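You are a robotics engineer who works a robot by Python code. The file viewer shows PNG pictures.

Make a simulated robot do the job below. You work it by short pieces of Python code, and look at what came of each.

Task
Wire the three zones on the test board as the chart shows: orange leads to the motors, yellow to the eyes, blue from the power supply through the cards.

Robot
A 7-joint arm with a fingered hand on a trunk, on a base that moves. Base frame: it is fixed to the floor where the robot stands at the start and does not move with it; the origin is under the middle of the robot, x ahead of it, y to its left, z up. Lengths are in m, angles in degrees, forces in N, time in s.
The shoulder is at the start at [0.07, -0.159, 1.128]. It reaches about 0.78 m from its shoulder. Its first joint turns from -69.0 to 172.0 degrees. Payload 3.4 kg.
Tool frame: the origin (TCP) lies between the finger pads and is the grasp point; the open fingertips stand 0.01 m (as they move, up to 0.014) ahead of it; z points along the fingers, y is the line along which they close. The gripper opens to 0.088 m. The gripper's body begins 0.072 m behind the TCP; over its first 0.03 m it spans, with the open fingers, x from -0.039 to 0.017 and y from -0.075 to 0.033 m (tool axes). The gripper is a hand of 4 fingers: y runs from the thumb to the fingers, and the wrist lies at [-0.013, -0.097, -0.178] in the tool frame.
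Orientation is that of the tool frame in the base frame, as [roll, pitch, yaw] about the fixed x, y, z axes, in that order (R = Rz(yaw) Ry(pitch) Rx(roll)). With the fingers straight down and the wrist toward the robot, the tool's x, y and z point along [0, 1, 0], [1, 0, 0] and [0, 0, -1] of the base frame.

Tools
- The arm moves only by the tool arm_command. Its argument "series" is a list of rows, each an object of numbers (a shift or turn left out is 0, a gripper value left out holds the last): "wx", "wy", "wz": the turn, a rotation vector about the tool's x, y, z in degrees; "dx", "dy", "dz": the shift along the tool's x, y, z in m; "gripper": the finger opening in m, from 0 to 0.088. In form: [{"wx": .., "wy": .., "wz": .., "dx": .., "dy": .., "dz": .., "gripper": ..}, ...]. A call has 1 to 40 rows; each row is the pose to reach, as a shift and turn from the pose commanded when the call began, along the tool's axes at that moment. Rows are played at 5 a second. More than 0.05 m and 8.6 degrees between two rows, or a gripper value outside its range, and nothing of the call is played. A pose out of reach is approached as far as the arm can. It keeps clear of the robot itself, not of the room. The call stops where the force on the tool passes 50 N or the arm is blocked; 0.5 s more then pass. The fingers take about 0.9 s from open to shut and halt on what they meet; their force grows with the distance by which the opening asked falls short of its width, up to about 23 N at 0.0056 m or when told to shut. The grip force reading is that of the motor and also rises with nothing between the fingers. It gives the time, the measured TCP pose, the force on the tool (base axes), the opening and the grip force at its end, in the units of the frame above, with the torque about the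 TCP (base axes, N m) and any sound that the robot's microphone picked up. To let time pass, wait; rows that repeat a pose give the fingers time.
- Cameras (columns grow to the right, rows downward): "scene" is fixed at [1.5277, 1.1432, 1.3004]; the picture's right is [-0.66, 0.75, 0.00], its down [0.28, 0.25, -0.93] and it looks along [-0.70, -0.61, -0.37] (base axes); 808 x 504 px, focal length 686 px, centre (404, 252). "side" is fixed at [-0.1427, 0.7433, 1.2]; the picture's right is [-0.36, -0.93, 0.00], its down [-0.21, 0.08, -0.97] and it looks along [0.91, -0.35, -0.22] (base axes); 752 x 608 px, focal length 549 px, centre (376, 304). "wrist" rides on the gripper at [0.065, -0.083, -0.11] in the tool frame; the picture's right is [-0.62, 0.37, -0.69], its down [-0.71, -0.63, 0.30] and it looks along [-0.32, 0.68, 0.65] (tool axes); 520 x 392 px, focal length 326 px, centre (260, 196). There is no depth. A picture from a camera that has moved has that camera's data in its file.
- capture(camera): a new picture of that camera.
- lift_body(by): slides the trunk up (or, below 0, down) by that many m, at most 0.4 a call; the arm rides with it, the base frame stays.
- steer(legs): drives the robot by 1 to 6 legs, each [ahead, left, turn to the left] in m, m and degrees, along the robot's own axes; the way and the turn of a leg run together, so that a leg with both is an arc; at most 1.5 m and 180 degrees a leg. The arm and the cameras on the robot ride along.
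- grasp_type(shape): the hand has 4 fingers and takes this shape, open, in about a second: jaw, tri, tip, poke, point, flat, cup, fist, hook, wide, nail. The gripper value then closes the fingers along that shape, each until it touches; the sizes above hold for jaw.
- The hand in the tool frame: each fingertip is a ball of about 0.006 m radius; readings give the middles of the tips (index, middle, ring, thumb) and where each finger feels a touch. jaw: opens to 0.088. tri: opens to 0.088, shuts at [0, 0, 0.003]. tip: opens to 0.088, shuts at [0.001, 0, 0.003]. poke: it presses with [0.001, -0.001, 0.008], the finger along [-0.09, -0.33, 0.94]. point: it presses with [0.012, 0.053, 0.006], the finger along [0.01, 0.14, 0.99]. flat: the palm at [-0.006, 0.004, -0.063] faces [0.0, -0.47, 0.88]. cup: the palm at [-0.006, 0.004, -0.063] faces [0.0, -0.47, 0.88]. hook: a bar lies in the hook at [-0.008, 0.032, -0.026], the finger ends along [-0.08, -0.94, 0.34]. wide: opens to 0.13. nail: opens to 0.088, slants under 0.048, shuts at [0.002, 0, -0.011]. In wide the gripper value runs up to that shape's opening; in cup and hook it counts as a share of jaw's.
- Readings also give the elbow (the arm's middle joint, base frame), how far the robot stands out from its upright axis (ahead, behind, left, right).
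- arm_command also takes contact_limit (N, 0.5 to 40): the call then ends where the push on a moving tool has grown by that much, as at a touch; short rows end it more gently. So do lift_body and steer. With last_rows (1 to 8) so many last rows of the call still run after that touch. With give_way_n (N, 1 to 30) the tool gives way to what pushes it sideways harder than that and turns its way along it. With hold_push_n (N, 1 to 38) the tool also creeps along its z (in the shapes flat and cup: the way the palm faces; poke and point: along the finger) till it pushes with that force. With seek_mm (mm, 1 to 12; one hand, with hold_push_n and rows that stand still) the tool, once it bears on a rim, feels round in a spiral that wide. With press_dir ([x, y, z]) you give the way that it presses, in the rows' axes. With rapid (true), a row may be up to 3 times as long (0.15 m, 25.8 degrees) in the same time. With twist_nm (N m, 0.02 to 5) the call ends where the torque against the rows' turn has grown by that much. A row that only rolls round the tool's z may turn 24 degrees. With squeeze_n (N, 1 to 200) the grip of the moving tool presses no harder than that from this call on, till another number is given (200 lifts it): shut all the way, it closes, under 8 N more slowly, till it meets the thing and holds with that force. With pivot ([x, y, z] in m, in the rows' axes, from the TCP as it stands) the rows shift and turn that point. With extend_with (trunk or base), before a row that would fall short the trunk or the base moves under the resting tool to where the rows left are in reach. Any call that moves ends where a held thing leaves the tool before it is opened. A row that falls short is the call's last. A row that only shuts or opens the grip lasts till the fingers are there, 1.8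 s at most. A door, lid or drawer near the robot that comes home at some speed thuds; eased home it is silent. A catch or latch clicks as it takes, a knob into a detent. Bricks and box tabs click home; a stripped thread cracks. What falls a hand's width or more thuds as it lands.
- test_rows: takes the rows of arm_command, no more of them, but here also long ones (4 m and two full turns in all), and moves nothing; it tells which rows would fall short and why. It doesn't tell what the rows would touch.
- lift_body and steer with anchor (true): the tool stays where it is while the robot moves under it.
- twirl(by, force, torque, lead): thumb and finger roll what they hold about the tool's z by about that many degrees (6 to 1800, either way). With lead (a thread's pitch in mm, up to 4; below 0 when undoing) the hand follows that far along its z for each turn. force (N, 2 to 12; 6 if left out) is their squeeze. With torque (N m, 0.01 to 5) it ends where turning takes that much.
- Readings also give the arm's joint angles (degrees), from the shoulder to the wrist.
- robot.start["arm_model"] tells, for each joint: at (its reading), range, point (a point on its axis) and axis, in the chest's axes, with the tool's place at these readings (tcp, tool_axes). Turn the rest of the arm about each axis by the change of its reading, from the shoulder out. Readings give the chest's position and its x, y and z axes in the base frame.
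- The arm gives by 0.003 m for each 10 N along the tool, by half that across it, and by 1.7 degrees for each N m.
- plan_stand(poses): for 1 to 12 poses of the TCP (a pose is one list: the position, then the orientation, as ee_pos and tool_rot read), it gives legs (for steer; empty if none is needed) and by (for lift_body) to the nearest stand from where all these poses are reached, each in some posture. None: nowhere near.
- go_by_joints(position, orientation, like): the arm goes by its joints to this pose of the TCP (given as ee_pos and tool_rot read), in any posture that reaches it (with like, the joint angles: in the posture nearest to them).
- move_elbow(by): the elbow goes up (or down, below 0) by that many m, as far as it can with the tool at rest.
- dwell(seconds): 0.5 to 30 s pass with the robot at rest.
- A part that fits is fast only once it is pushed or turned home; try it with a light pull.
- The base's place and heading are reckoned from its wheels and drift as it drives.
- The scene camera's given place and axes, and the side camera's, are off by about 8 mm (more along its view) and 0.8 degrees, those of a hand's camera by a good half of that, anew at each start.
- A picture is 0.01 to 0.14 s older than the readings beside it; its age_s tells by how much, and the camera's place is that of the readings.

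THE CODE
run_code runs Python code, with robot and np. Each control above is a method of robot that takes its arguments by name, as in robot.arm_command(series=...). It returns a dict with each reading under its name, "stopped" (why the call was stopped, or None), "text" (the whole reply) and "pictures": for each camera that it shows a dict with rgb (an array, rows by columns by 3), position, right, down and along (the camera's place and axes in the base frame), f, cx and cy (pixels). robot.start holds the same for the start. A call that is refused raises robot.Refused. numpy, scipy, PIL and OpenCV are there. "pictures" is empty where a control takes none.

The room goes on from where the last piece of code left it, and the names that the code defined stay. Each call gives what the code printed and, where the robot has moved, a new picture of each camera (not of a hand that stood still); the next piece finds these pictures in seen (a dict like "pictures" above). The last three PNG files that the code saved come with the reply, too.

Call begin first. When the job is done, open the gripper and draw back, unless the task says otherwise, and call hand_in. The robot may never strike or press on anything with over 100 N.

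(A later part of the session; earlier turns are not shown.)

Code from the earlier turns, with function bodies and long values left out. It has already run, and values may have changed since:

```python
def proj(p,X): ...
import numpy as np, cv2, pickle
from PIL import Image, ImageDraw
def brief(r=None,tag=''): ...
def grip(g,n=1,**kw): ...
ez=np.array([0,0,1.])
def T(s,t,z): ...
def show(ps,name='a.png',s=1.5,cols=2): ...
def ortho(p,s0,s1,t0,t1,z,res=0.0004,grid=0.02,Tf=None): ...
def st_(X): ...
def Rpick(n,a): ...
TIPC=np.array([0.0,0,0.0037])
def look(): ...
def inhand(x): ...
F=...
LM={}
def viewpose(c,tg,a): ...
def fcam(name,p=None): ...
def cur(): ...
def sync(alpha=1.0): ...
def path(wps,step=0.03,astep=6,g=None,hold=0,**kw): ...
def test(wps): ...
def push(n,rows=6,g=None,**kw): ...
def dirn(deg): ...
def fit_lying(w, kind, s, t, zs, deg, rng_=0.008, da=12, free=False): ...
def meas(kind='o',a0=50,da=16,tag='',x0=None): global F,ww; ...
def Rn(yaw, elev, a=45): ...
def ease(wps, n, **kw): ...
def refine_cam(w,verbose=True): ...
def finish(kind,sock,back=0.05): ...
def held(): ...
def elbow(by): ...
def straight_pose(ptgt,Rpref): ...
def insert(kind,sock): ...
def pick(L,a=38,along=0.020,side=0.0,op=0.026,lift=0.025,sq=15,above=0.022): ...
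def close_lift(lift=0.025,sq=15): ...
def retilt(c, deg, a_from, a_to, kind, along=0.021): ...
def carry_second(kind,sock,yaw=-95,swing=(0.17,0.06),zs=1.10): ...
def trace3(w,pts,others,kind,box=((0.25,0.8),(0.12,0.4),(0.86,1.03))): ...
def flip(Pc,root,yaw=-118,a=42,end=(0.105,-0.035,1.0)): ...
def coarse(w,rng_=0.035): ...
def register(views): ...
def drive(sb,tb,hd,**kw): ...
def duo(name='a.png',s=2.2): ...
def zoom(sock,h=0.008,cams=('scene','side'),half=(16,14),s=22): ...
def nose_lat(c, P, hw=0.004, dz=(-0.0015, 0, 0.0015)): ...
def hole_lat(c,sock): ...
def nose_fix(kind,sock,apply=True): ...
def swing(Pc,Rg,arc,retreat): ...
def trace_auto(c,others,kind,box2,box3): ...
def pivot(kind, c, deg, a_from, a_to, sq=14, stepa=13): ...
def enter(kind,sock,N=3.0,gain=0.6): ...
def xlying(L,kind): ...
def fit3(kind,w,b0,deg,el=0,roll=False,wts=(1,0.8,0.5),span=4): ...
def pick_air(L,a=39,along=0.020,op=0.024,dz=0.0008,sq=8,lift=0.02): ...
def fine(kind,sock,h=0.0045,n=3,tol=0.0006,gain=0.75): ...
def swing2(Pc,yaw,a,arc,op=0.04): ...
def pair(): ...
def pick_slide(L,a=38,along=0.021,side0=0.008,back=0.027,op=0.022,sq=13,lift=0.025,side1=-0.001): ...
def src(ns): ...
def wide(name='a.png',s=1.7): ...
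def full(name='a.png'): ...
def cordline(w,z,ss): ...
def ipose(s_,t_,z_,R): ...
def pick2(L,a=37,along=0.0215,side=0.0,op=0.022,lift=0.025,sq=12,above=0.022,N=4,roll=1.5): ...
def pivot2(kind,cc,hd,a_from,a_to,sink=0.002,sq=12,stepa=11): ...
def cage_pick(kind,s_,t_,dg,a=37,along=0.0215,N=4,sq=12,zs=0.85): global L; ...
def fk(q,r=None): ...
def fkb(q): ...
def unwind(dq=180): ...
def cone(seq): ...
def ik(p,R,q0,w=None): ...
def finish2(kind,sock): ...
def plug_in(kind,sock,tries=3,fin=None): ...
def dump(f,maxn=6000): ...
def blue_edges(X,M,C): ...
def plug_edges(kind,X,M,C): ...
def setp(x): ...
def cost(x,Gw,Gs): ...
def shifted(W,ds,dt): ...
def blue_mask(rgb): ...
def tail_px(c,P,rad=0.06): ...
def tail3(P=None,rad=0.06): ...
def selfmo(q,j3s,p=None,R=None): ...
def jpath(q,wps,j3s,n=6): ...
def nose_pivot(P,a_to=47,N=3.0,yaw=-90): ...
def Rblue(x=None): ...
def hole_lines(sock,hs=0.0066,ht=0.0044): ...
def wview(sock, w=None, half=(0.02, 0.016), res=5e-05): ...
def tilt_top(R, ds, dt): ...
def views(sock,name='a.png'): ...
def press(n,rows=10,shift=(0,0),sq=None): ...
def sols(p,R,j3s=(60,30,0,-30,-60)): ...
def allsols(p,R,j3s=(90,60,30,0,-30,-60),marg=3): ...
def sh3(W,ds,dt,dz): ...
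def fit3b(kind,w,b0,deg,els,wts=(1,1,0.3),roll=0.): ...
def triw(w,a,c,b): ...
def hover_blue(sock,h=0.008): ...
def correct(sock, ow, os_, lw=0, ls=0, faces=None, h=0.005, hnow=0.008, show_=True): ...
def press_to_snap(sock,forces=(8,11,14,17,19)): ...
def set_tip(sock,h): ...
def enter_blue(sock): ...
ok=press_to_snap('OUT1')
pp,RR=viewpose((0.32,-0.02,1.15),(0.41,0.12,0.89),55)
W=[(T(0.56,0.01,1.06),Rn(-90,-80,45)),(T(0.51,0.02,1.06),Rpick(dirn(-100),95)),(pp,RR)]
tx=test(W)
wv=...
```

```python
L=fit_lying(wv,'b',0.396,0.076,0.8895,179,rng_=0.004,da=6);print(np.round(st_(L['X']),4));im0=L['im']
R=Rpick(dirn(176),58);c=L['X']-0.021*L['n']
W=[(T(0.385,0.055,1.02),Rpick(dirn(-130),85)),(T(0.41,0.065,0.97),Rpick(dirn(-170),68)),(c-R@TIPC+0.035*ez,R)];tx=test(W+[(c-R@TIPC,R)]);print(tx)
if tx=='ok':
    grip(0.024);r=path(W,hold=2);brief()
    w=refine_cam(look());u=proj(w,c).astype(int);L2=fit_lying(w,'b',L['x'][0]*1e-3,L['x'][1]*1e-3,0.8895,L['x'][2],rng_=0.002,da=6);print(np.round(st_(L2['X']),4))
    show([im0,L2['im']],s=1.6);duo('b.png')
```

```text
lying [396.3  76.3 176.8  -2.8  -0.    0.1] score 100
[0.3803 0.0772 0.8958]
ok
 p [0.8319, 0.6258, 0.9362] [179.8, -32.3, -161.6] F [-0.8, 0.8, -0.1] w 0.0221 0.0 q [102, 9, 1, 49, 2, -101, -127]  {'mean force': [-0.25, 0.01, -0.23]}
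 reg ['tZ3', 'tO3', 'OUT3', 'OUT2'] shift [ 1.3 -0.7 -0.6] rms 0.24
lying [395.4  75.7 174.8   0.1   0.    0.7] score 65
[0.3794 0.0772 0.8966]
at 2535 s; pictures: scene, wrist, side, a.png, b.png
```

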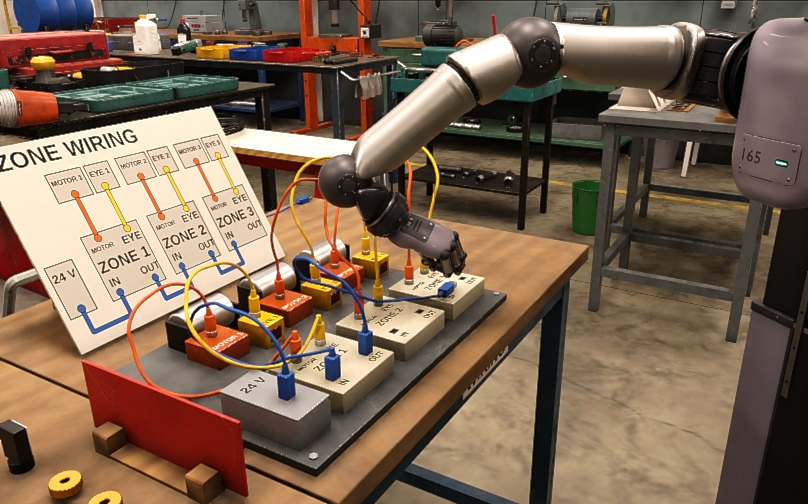

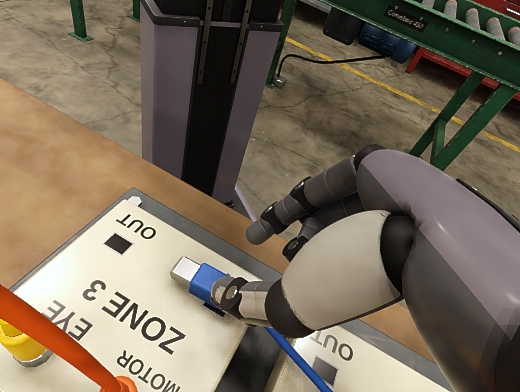

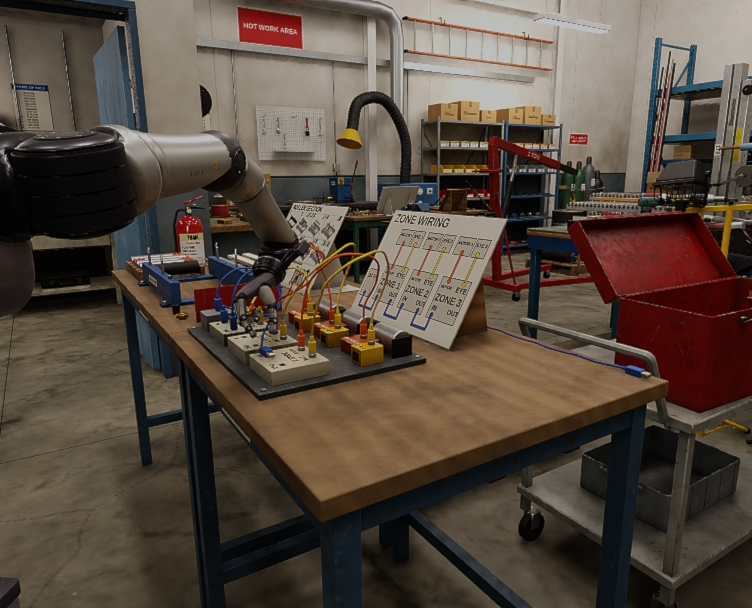

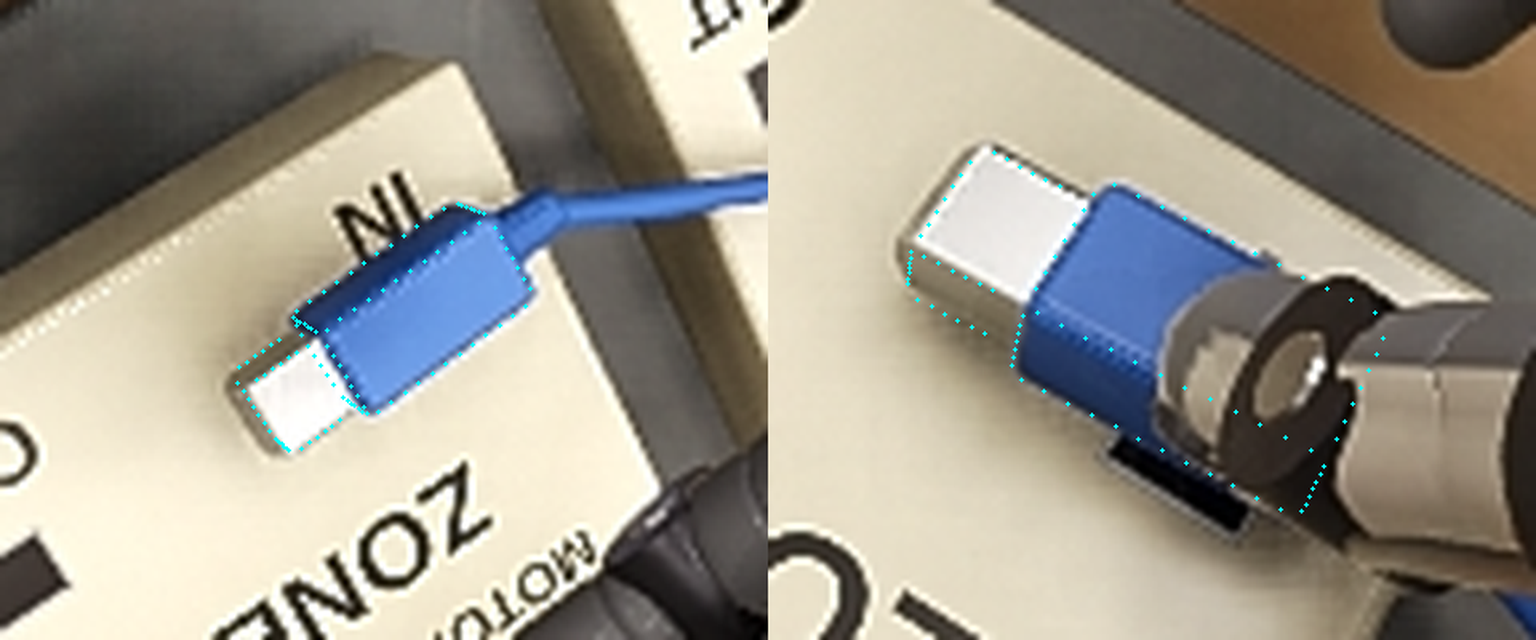

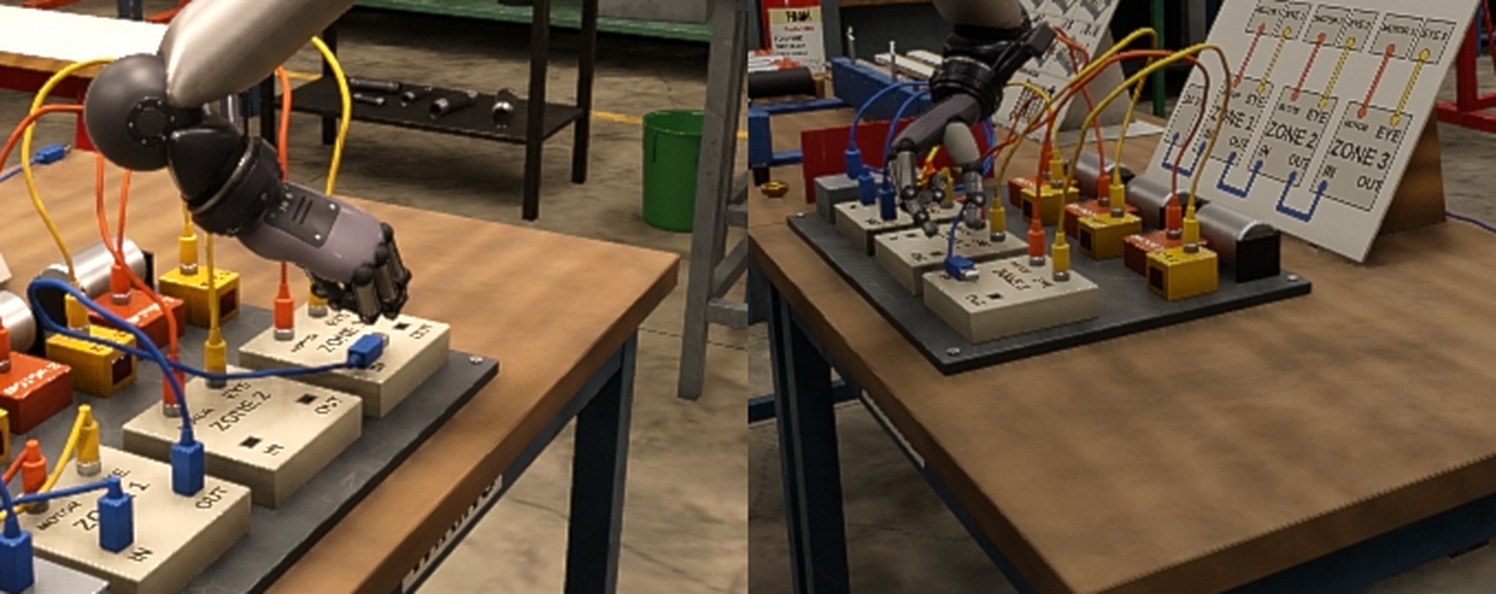

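```python
L=dict(X=T(0.3783,0.0779,0.8971),n=dirn(175.5),kind='b')
ok=pick_air(L,a=60,along=0.021,op=0.024,dz=0.0006,sq=10,lift=0.02);print(ok);brief()
if ok:
    im=meas('b',a0=62);Image.fromarray(im).save('a.png') if isinstance(im,np.ndarray) else None
duo('b.png')
```

```text
None [[ 0.0002 -0.0173  0.0004]
 [ 0.0042  0.0179  0.002 ]] [None, None, None, [-0.0046, -0.0197, 0.0087]]
lifted 0.0103 5.1 [[-0.0001, 0.0054, 0.0041], None, None, [0.0004, -0.0093, 0.0024]]
True
 p [0.8332, 0.6249, 0.9194] [179.9, -29.8, -161.1] F [-0.1, 0.5, -0.1] w 0.0103 5.1 q [101, 10, 2, 49, 2, -98, -129]  {'mean force': [-0.34, -0.02, -0.02], 'touch': [[-0.0001, 0.0054, 0.0041], None, None, [0.0004, -0.0093, 0.0024]]}
 [66.5  4.6 -0.6 19.9 -1.6 -1.1] 88 tip [0.37   0.0819 0.9191] n s,t,z [-0.982  0.155  0.111]
at 2542 s; pictures: scene, wrist, side, a.png, b.png
```

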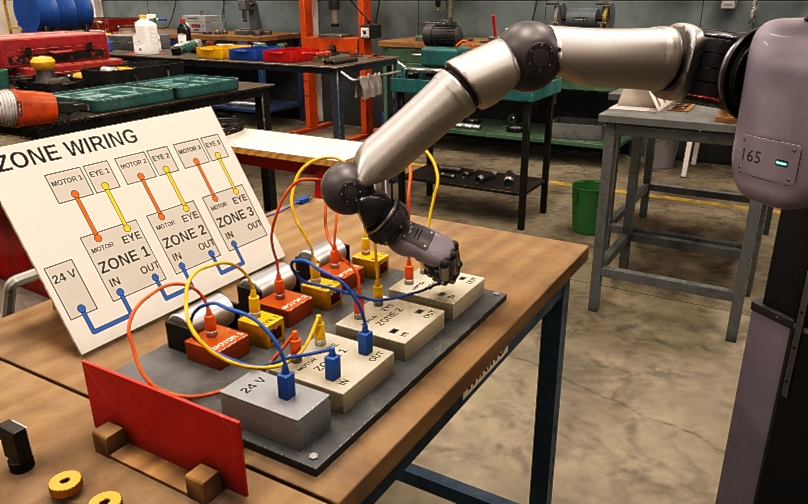

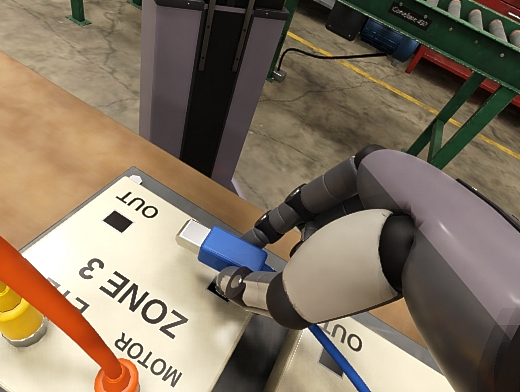

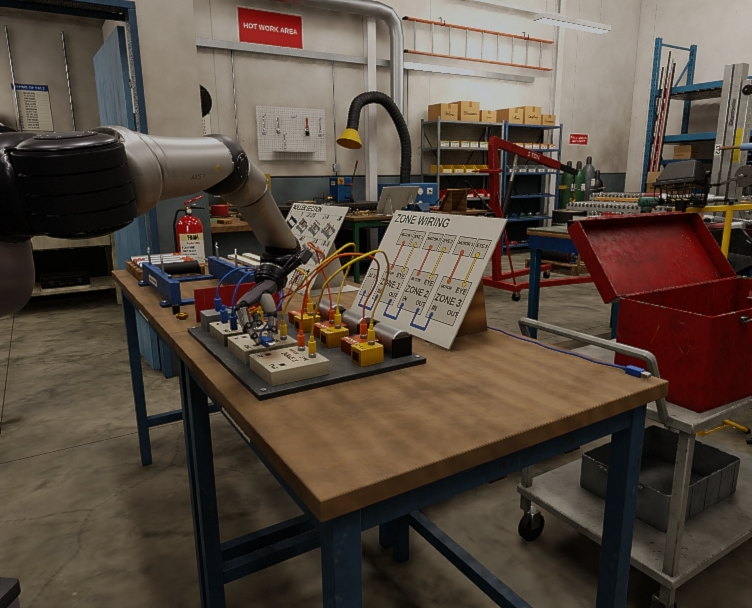

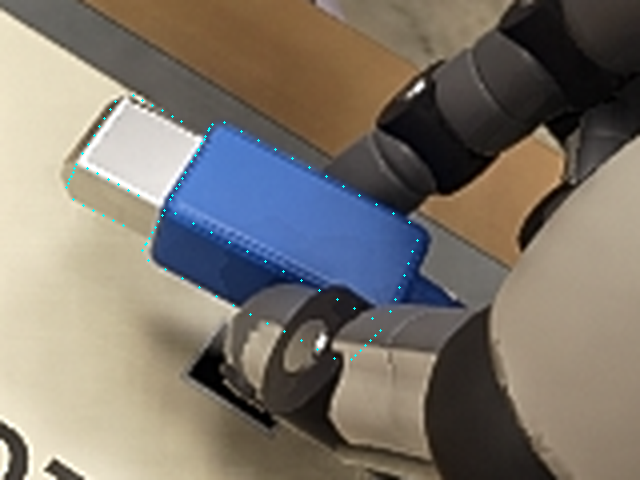

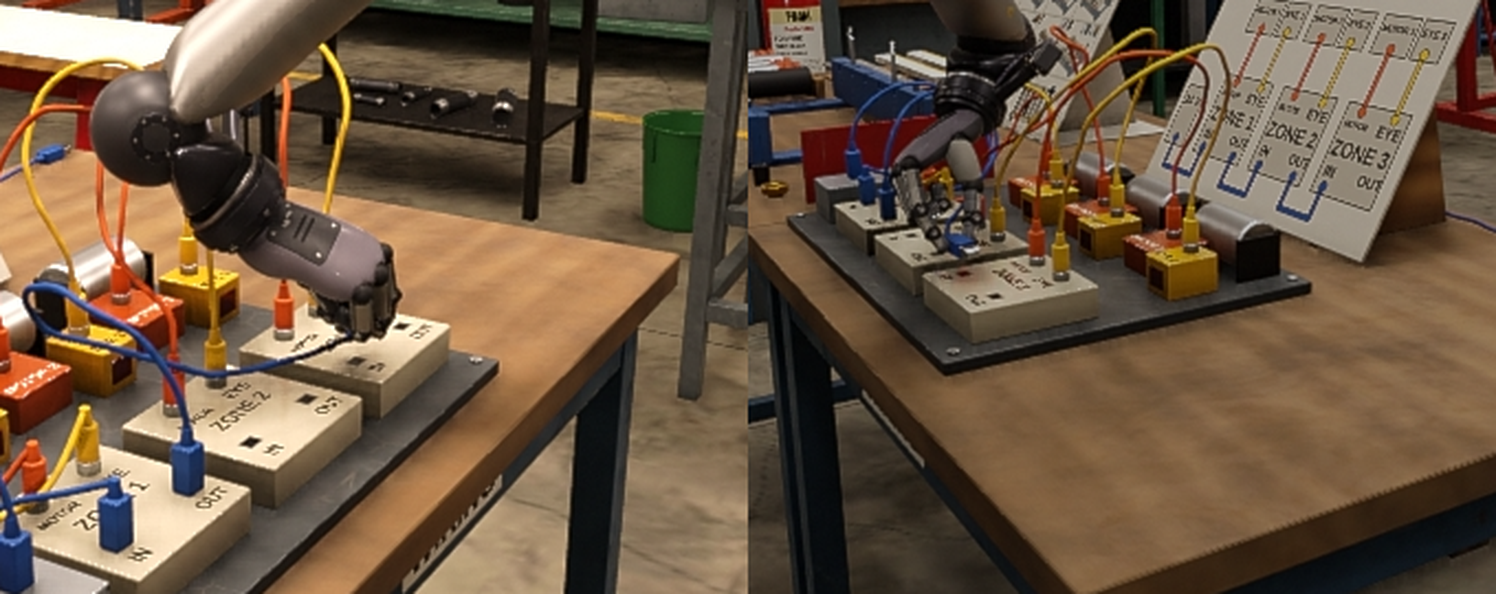

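```python
def setF(x):
    X_,M_=inhand(np.array(x,float));F.update(x=np.array(x,float),X=X_,M=M_,n=M_[:,2],tip=X_+0.01*M_[:,2])
setF([64,2,1,19.9,-1.4,-1.3])
Ri=Rblue();W=[(T(0.408,0.062,0.965),Rpick(dirn(-172),66)),(T(0.43,0.05,0.99),Rpick(dirn(-125),82)),(T(0.48,0.05,0.99),Rpick(dirn(-95),110)),(T(*LM['IN2'])+0.033*ez-Ri@F['tip'],Ri)]
tx=test(W+[(T(*LM['IN2'])-0.012*ez-Ri@F['tip'],Ri)]);print(tx)
if tx=='ok':
    r=ease(W[:2],20,hold=0);brief()
    if not r['stopped']:
        r=ease(W[2:],26,hold=2);brief()
        if held():
            tip0=F['tip'].copy();x0=F['x'].copy();im=meas('b',a0=65,x0=F['x']);setF(x0)
            r=path([(T(*LM['IN2'])+0.011*ez-Ri@F['tip'],Ri)],step=0.008,hold=3);w=views('IN2');duo('b.png')
```

```text
ok
 p [0.8539, 0.6571, 0.99] [-179.9, -8.2, 139.3] F [-0.3, -0.4, -0.1] w 0.0085 4.5 q [139, 24, -5, 98, 29, -50, -110]  {'touch': [[0.0004, 0.0072, 0.0044], None, None, [-0.0003, -0.0079, 0.0033]]}
 p [0.9623, 0.6548, 0.9541] [175.6, 63.7, 101.6] F [-0.4, -0.6, -0.5] w 0.0087 4.6 q [115, 17, 25, 114, 16, 73, -104]  {'mean force': [-0.21, 0.19, -0.2], 'touch': [[-0.0002, 0.0067, 0.0041], None, None, [0.0001, -0.0076, 0.0025]]}
 [66.6  4.7  0.1 20.2 -1.1 -1. ] 79 tip [0.5321 0.0806 0.9217] n s,t,z [-0.049 -0.048 -0.998]
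at 2554 s; pictures: scene, wrist, side, a.png, b.png
```

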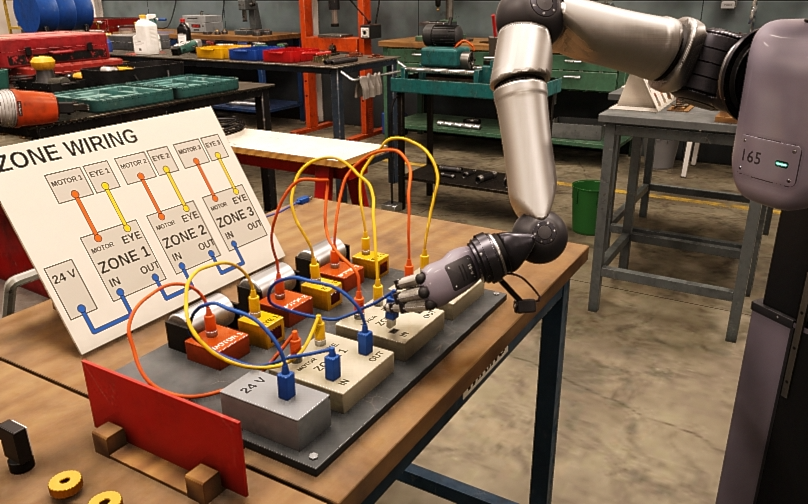

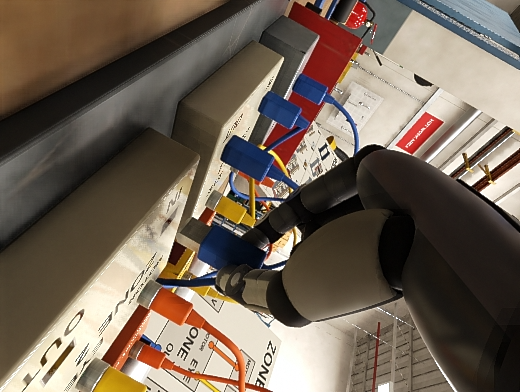

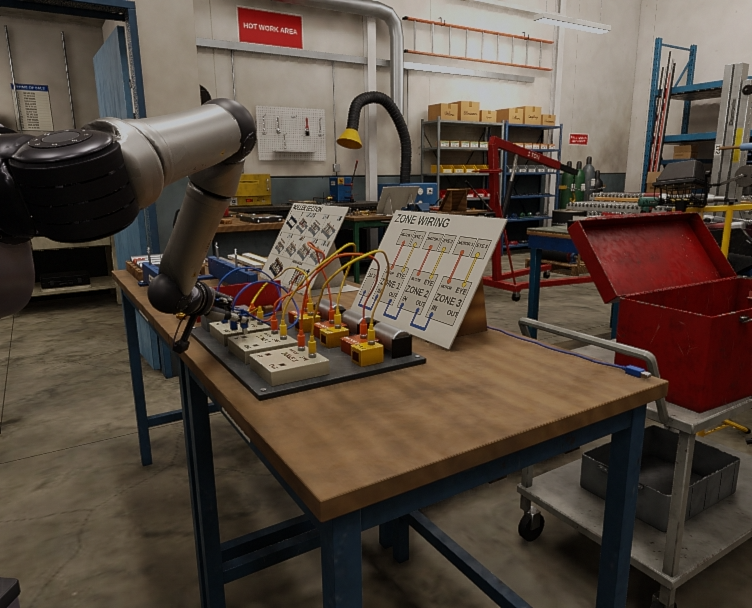

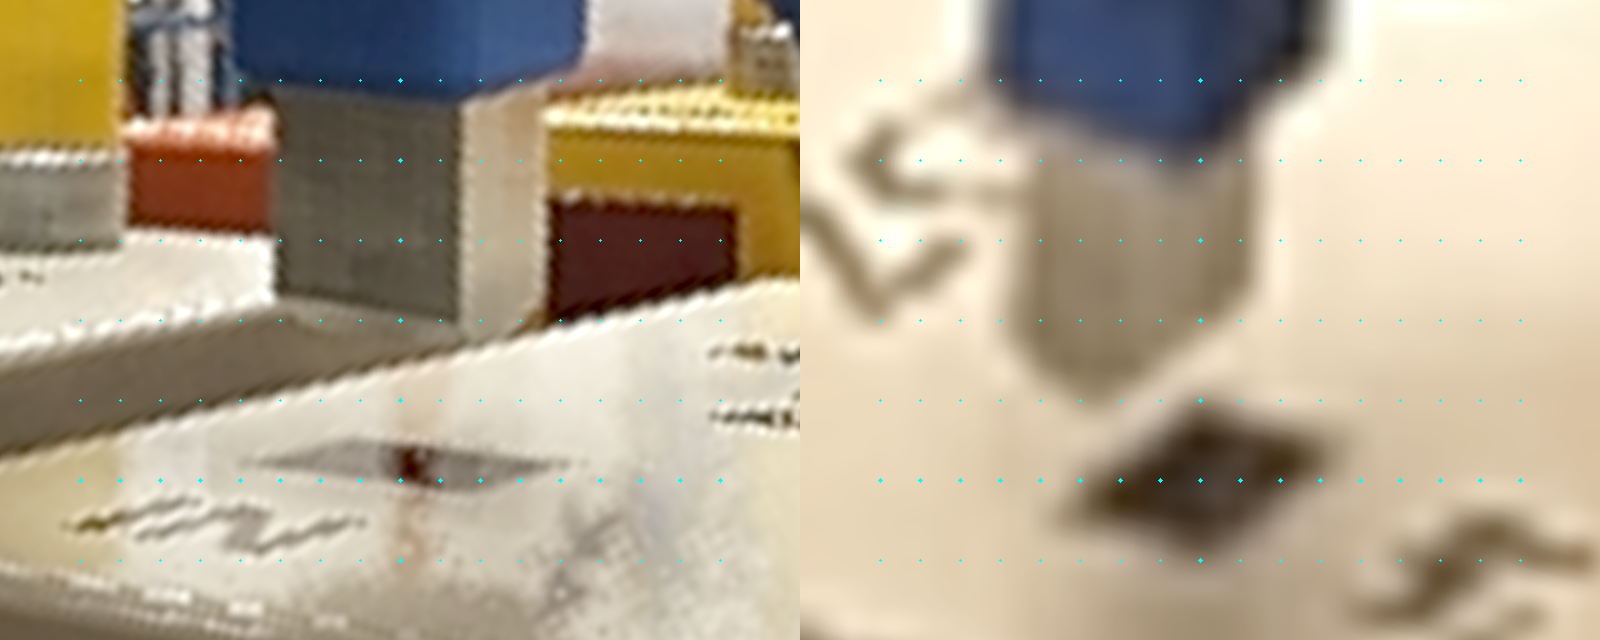

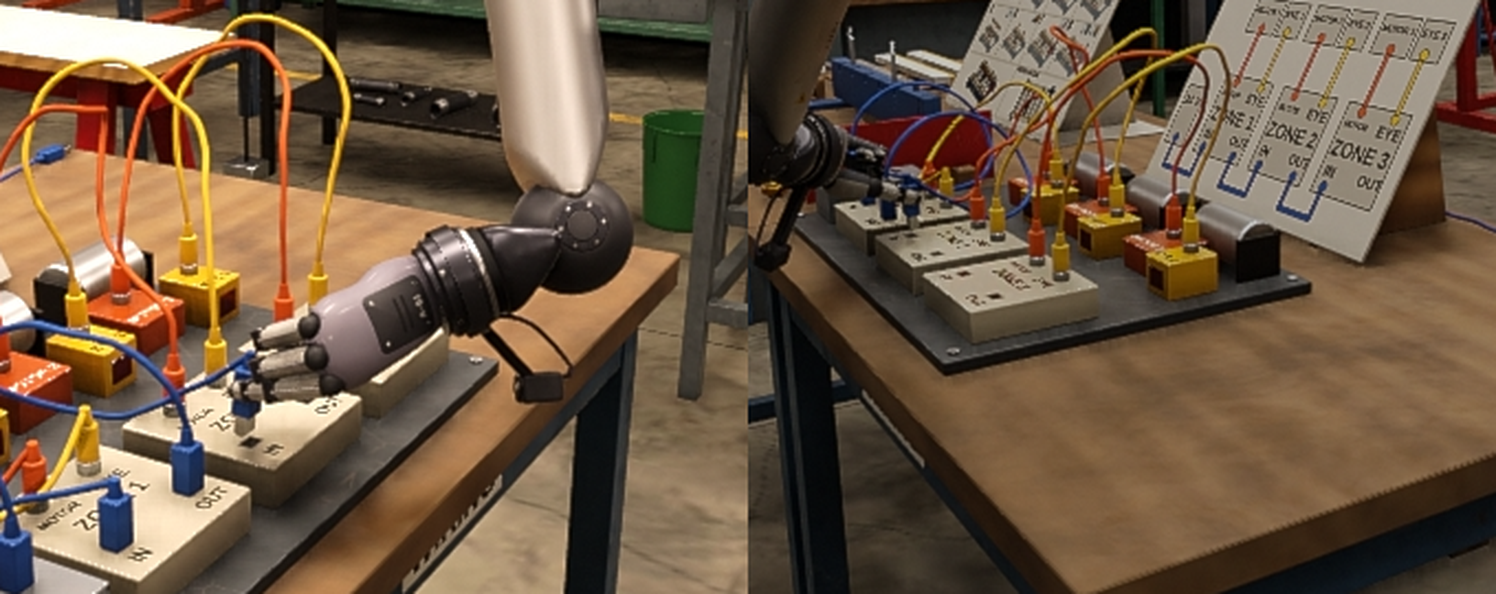

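```python
w=correct('IN2',0.0,-3.85,0.0,5.5,faces=(186,88),h=0.0065,hnow=0.0105)
```

```text
rs [[-0.84, 0.55], [-0.53, -0.85]] offset [2.11 3.22] lean [-3.  -4.6] phi0 33.2 yaw err -1.4
at 2555 s; pictures: scene, wrist, side, a.png
```

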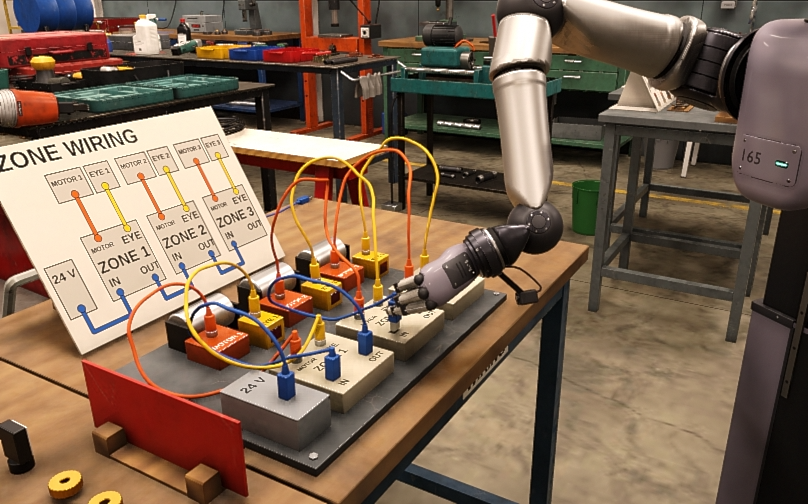

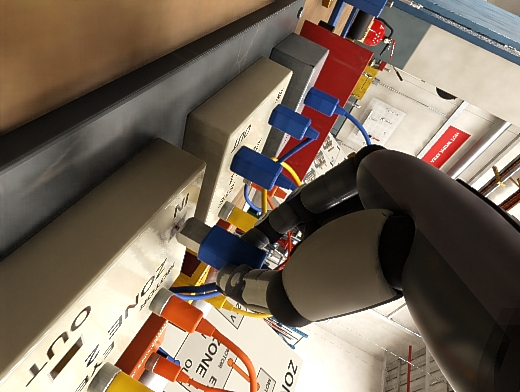

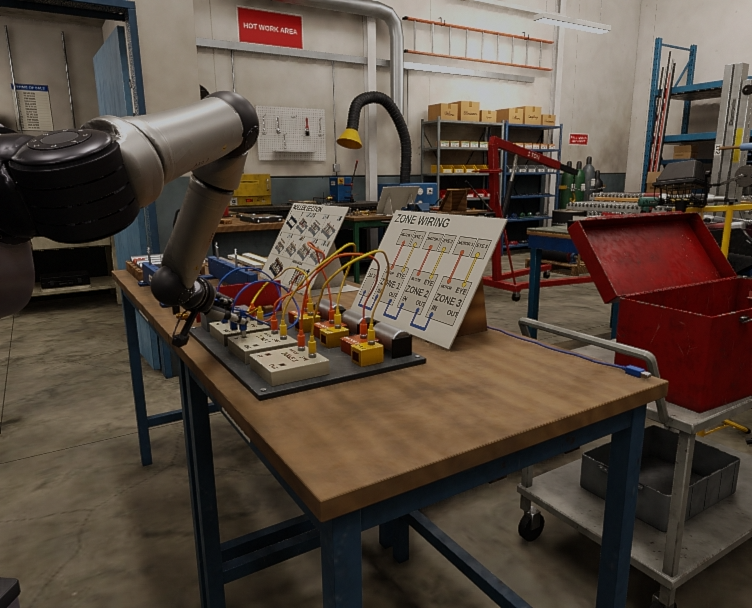

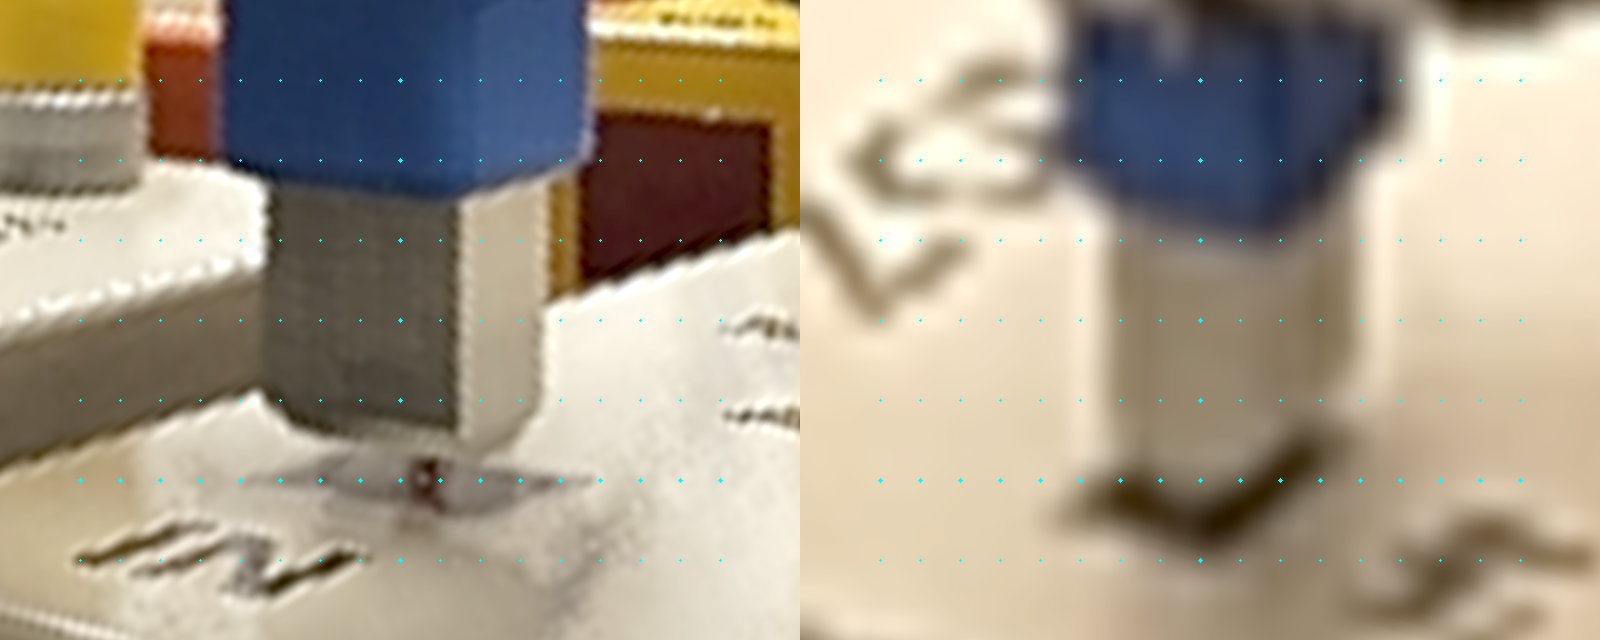

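```python
w=correct('IN2',-0.7,1.15,0.8,0.5,h=0.005,hnow=0.005)
```

```text
rs [[-0.83, 0.56], [-0.53, -0.85]] offset [-0.05 -1.33] lean [-1.  0.] phi0 34.1 yaw err 0
at 2556 s; pictures: scene, wrist, side, a.png
```

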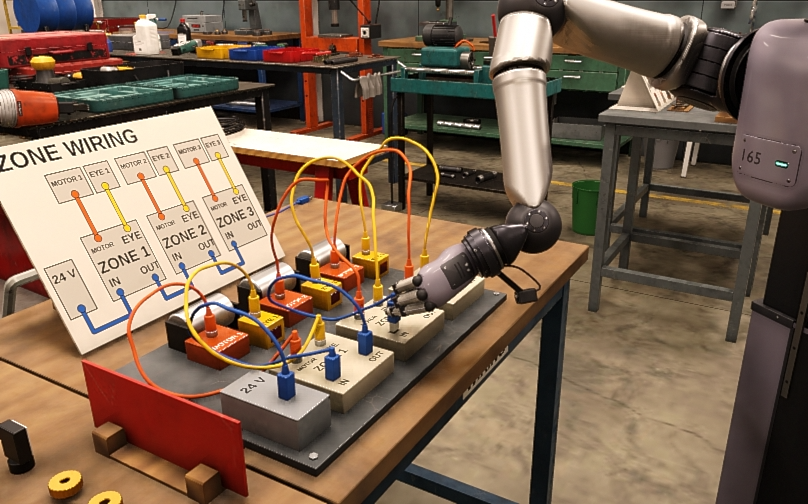

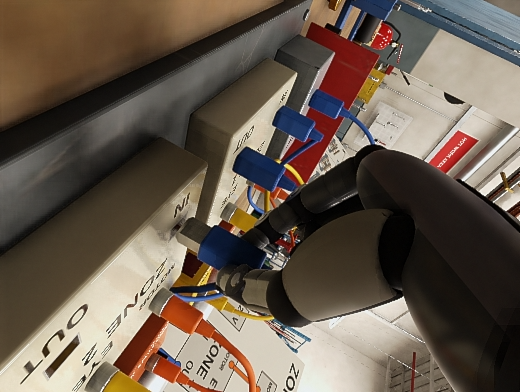

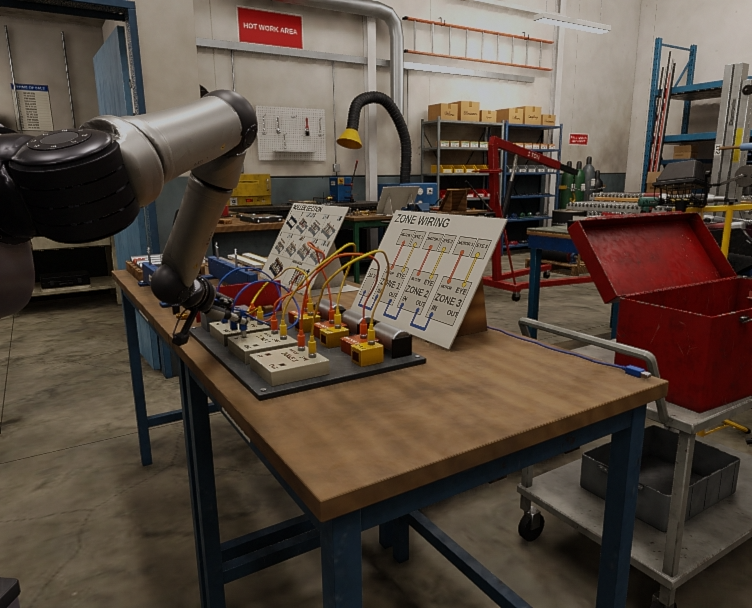

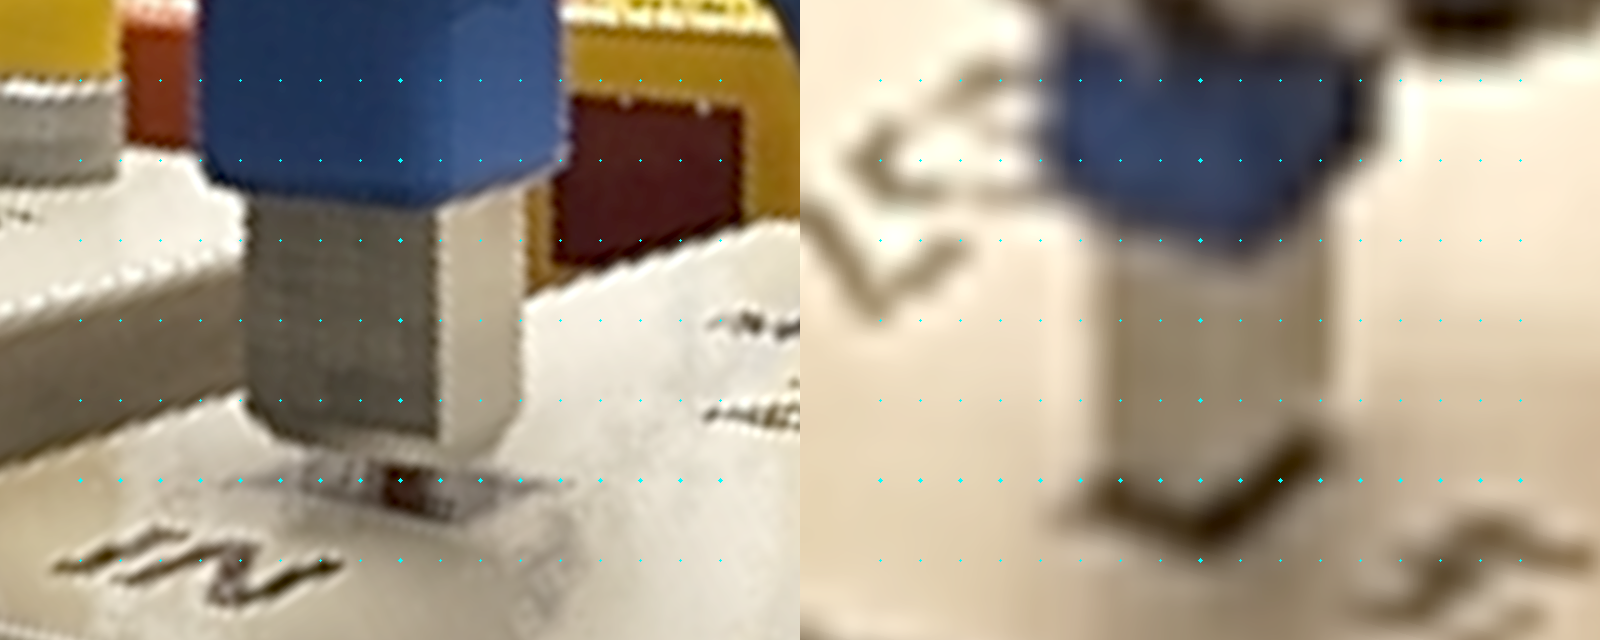

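```python
correct('IN2',-0.85,0.55,h=0.0045,hnow=0.005,show_=False);enter_blue('IN2')
```

```text
rs [[-0.83, 0.55], [-0.53, -0.85]] offset [ 0.42 -0.91] lean [-0. -0.] phi0 33.6 yaw err 0
entry [0.44, 0.03, 1.4]  moved [ 0.6 -1.1 -6.8]
5.5 N: F [ 0.7 -0.1  3.4] moved [ 1.1  1.  -2.6]   grip 20.2
at 2562 s; pictures: scene, wrist, side, a.png
```

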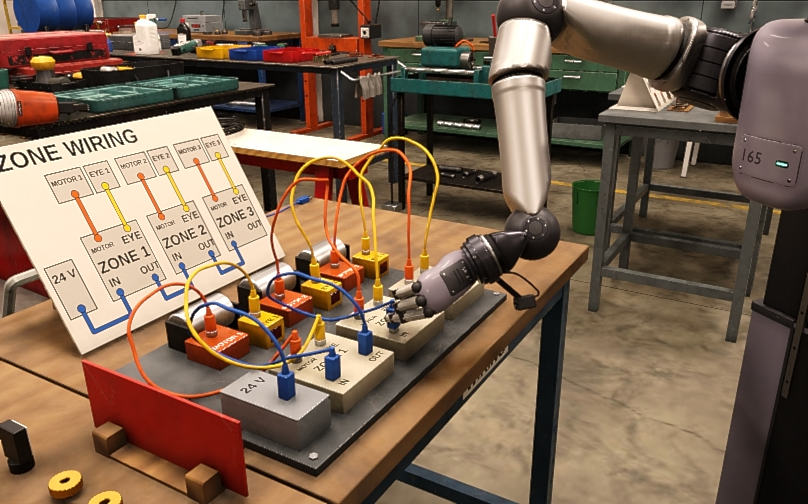

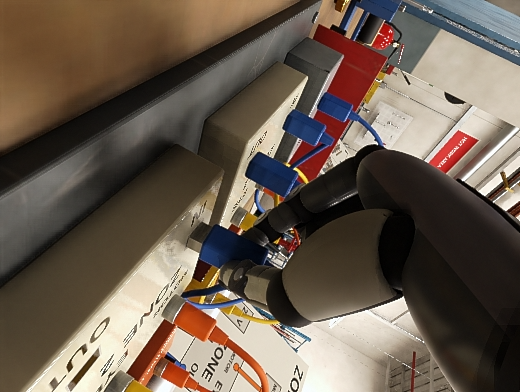

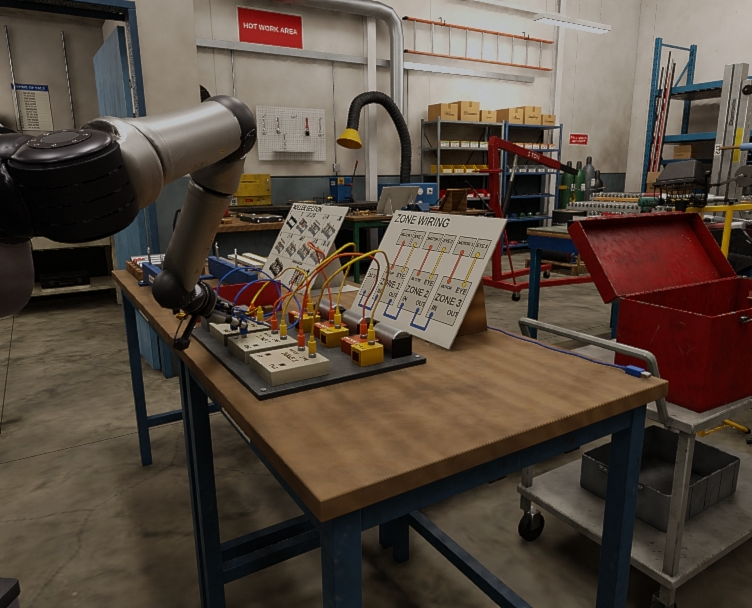

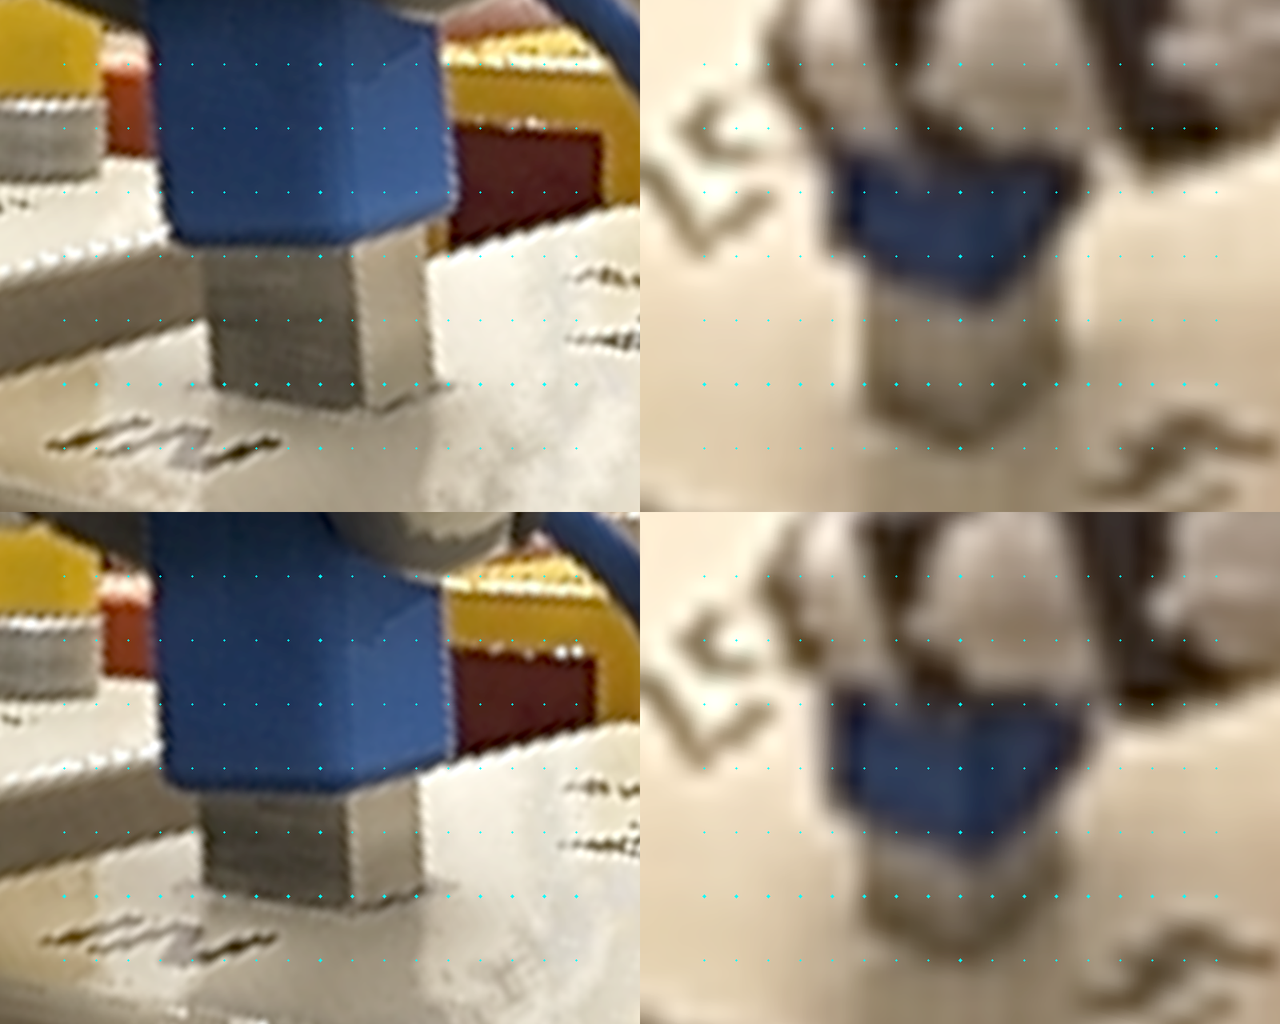

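```python
r=press(7,shift=(-0.0007,0.0005))
ok=press_to_snap('IN2',forces=(10,13,16,18.5));brief()
if ok:
    im=finish2('b','IN2');brief();duo('b.png')
```

```text
7 N: F [1.  0.  5.9] moved [-0.6 -1.  -1.6]   grip 20.1
10 N: F [ 0.4 -0.3  8.6] moved [-1.6  0.3 -1.9]   grip 22.7
13 N: F [ 0.4 -0.5 11.4] moved [ 0.9  0.6 -0.5]   grip 22.4
16 N: F [ 0.1 -0.1 12.6] moved [-0.5  0.8 -4.5] snap  grip 22.8
 p [0.962, 0.6546, 0.91] [-176.9, 60.0, 109.0] F [-0.7, -0.5, 14.7] w 0.0078 22.8 q [110, 16, 24, 108, 17, 67, -103]  {'mean force': [0.03, 0.15, 12.6], 'touch': [[0.0005, 0.0066, 0.0038], None, None, [-0.0002, -0.0082, 0.0024]], 'heard': 'snap'}
 standing IN2 lean [2.8 2.5] gap mm 0.6 [-0.4  0. ] 61
 p [0.9532, 0.6851, 0.9235] [-176.2, 59.3, 109.7] F [0.3, -0.3, -0.3] w 0.029 0.1 q [113, 14, 26, 113, 21, 70, -104]  {'mean force': [-0.21, -0.23, 0.25]}
at 2577 s; pictures: scene, wrist, side, a.png, b.png
```

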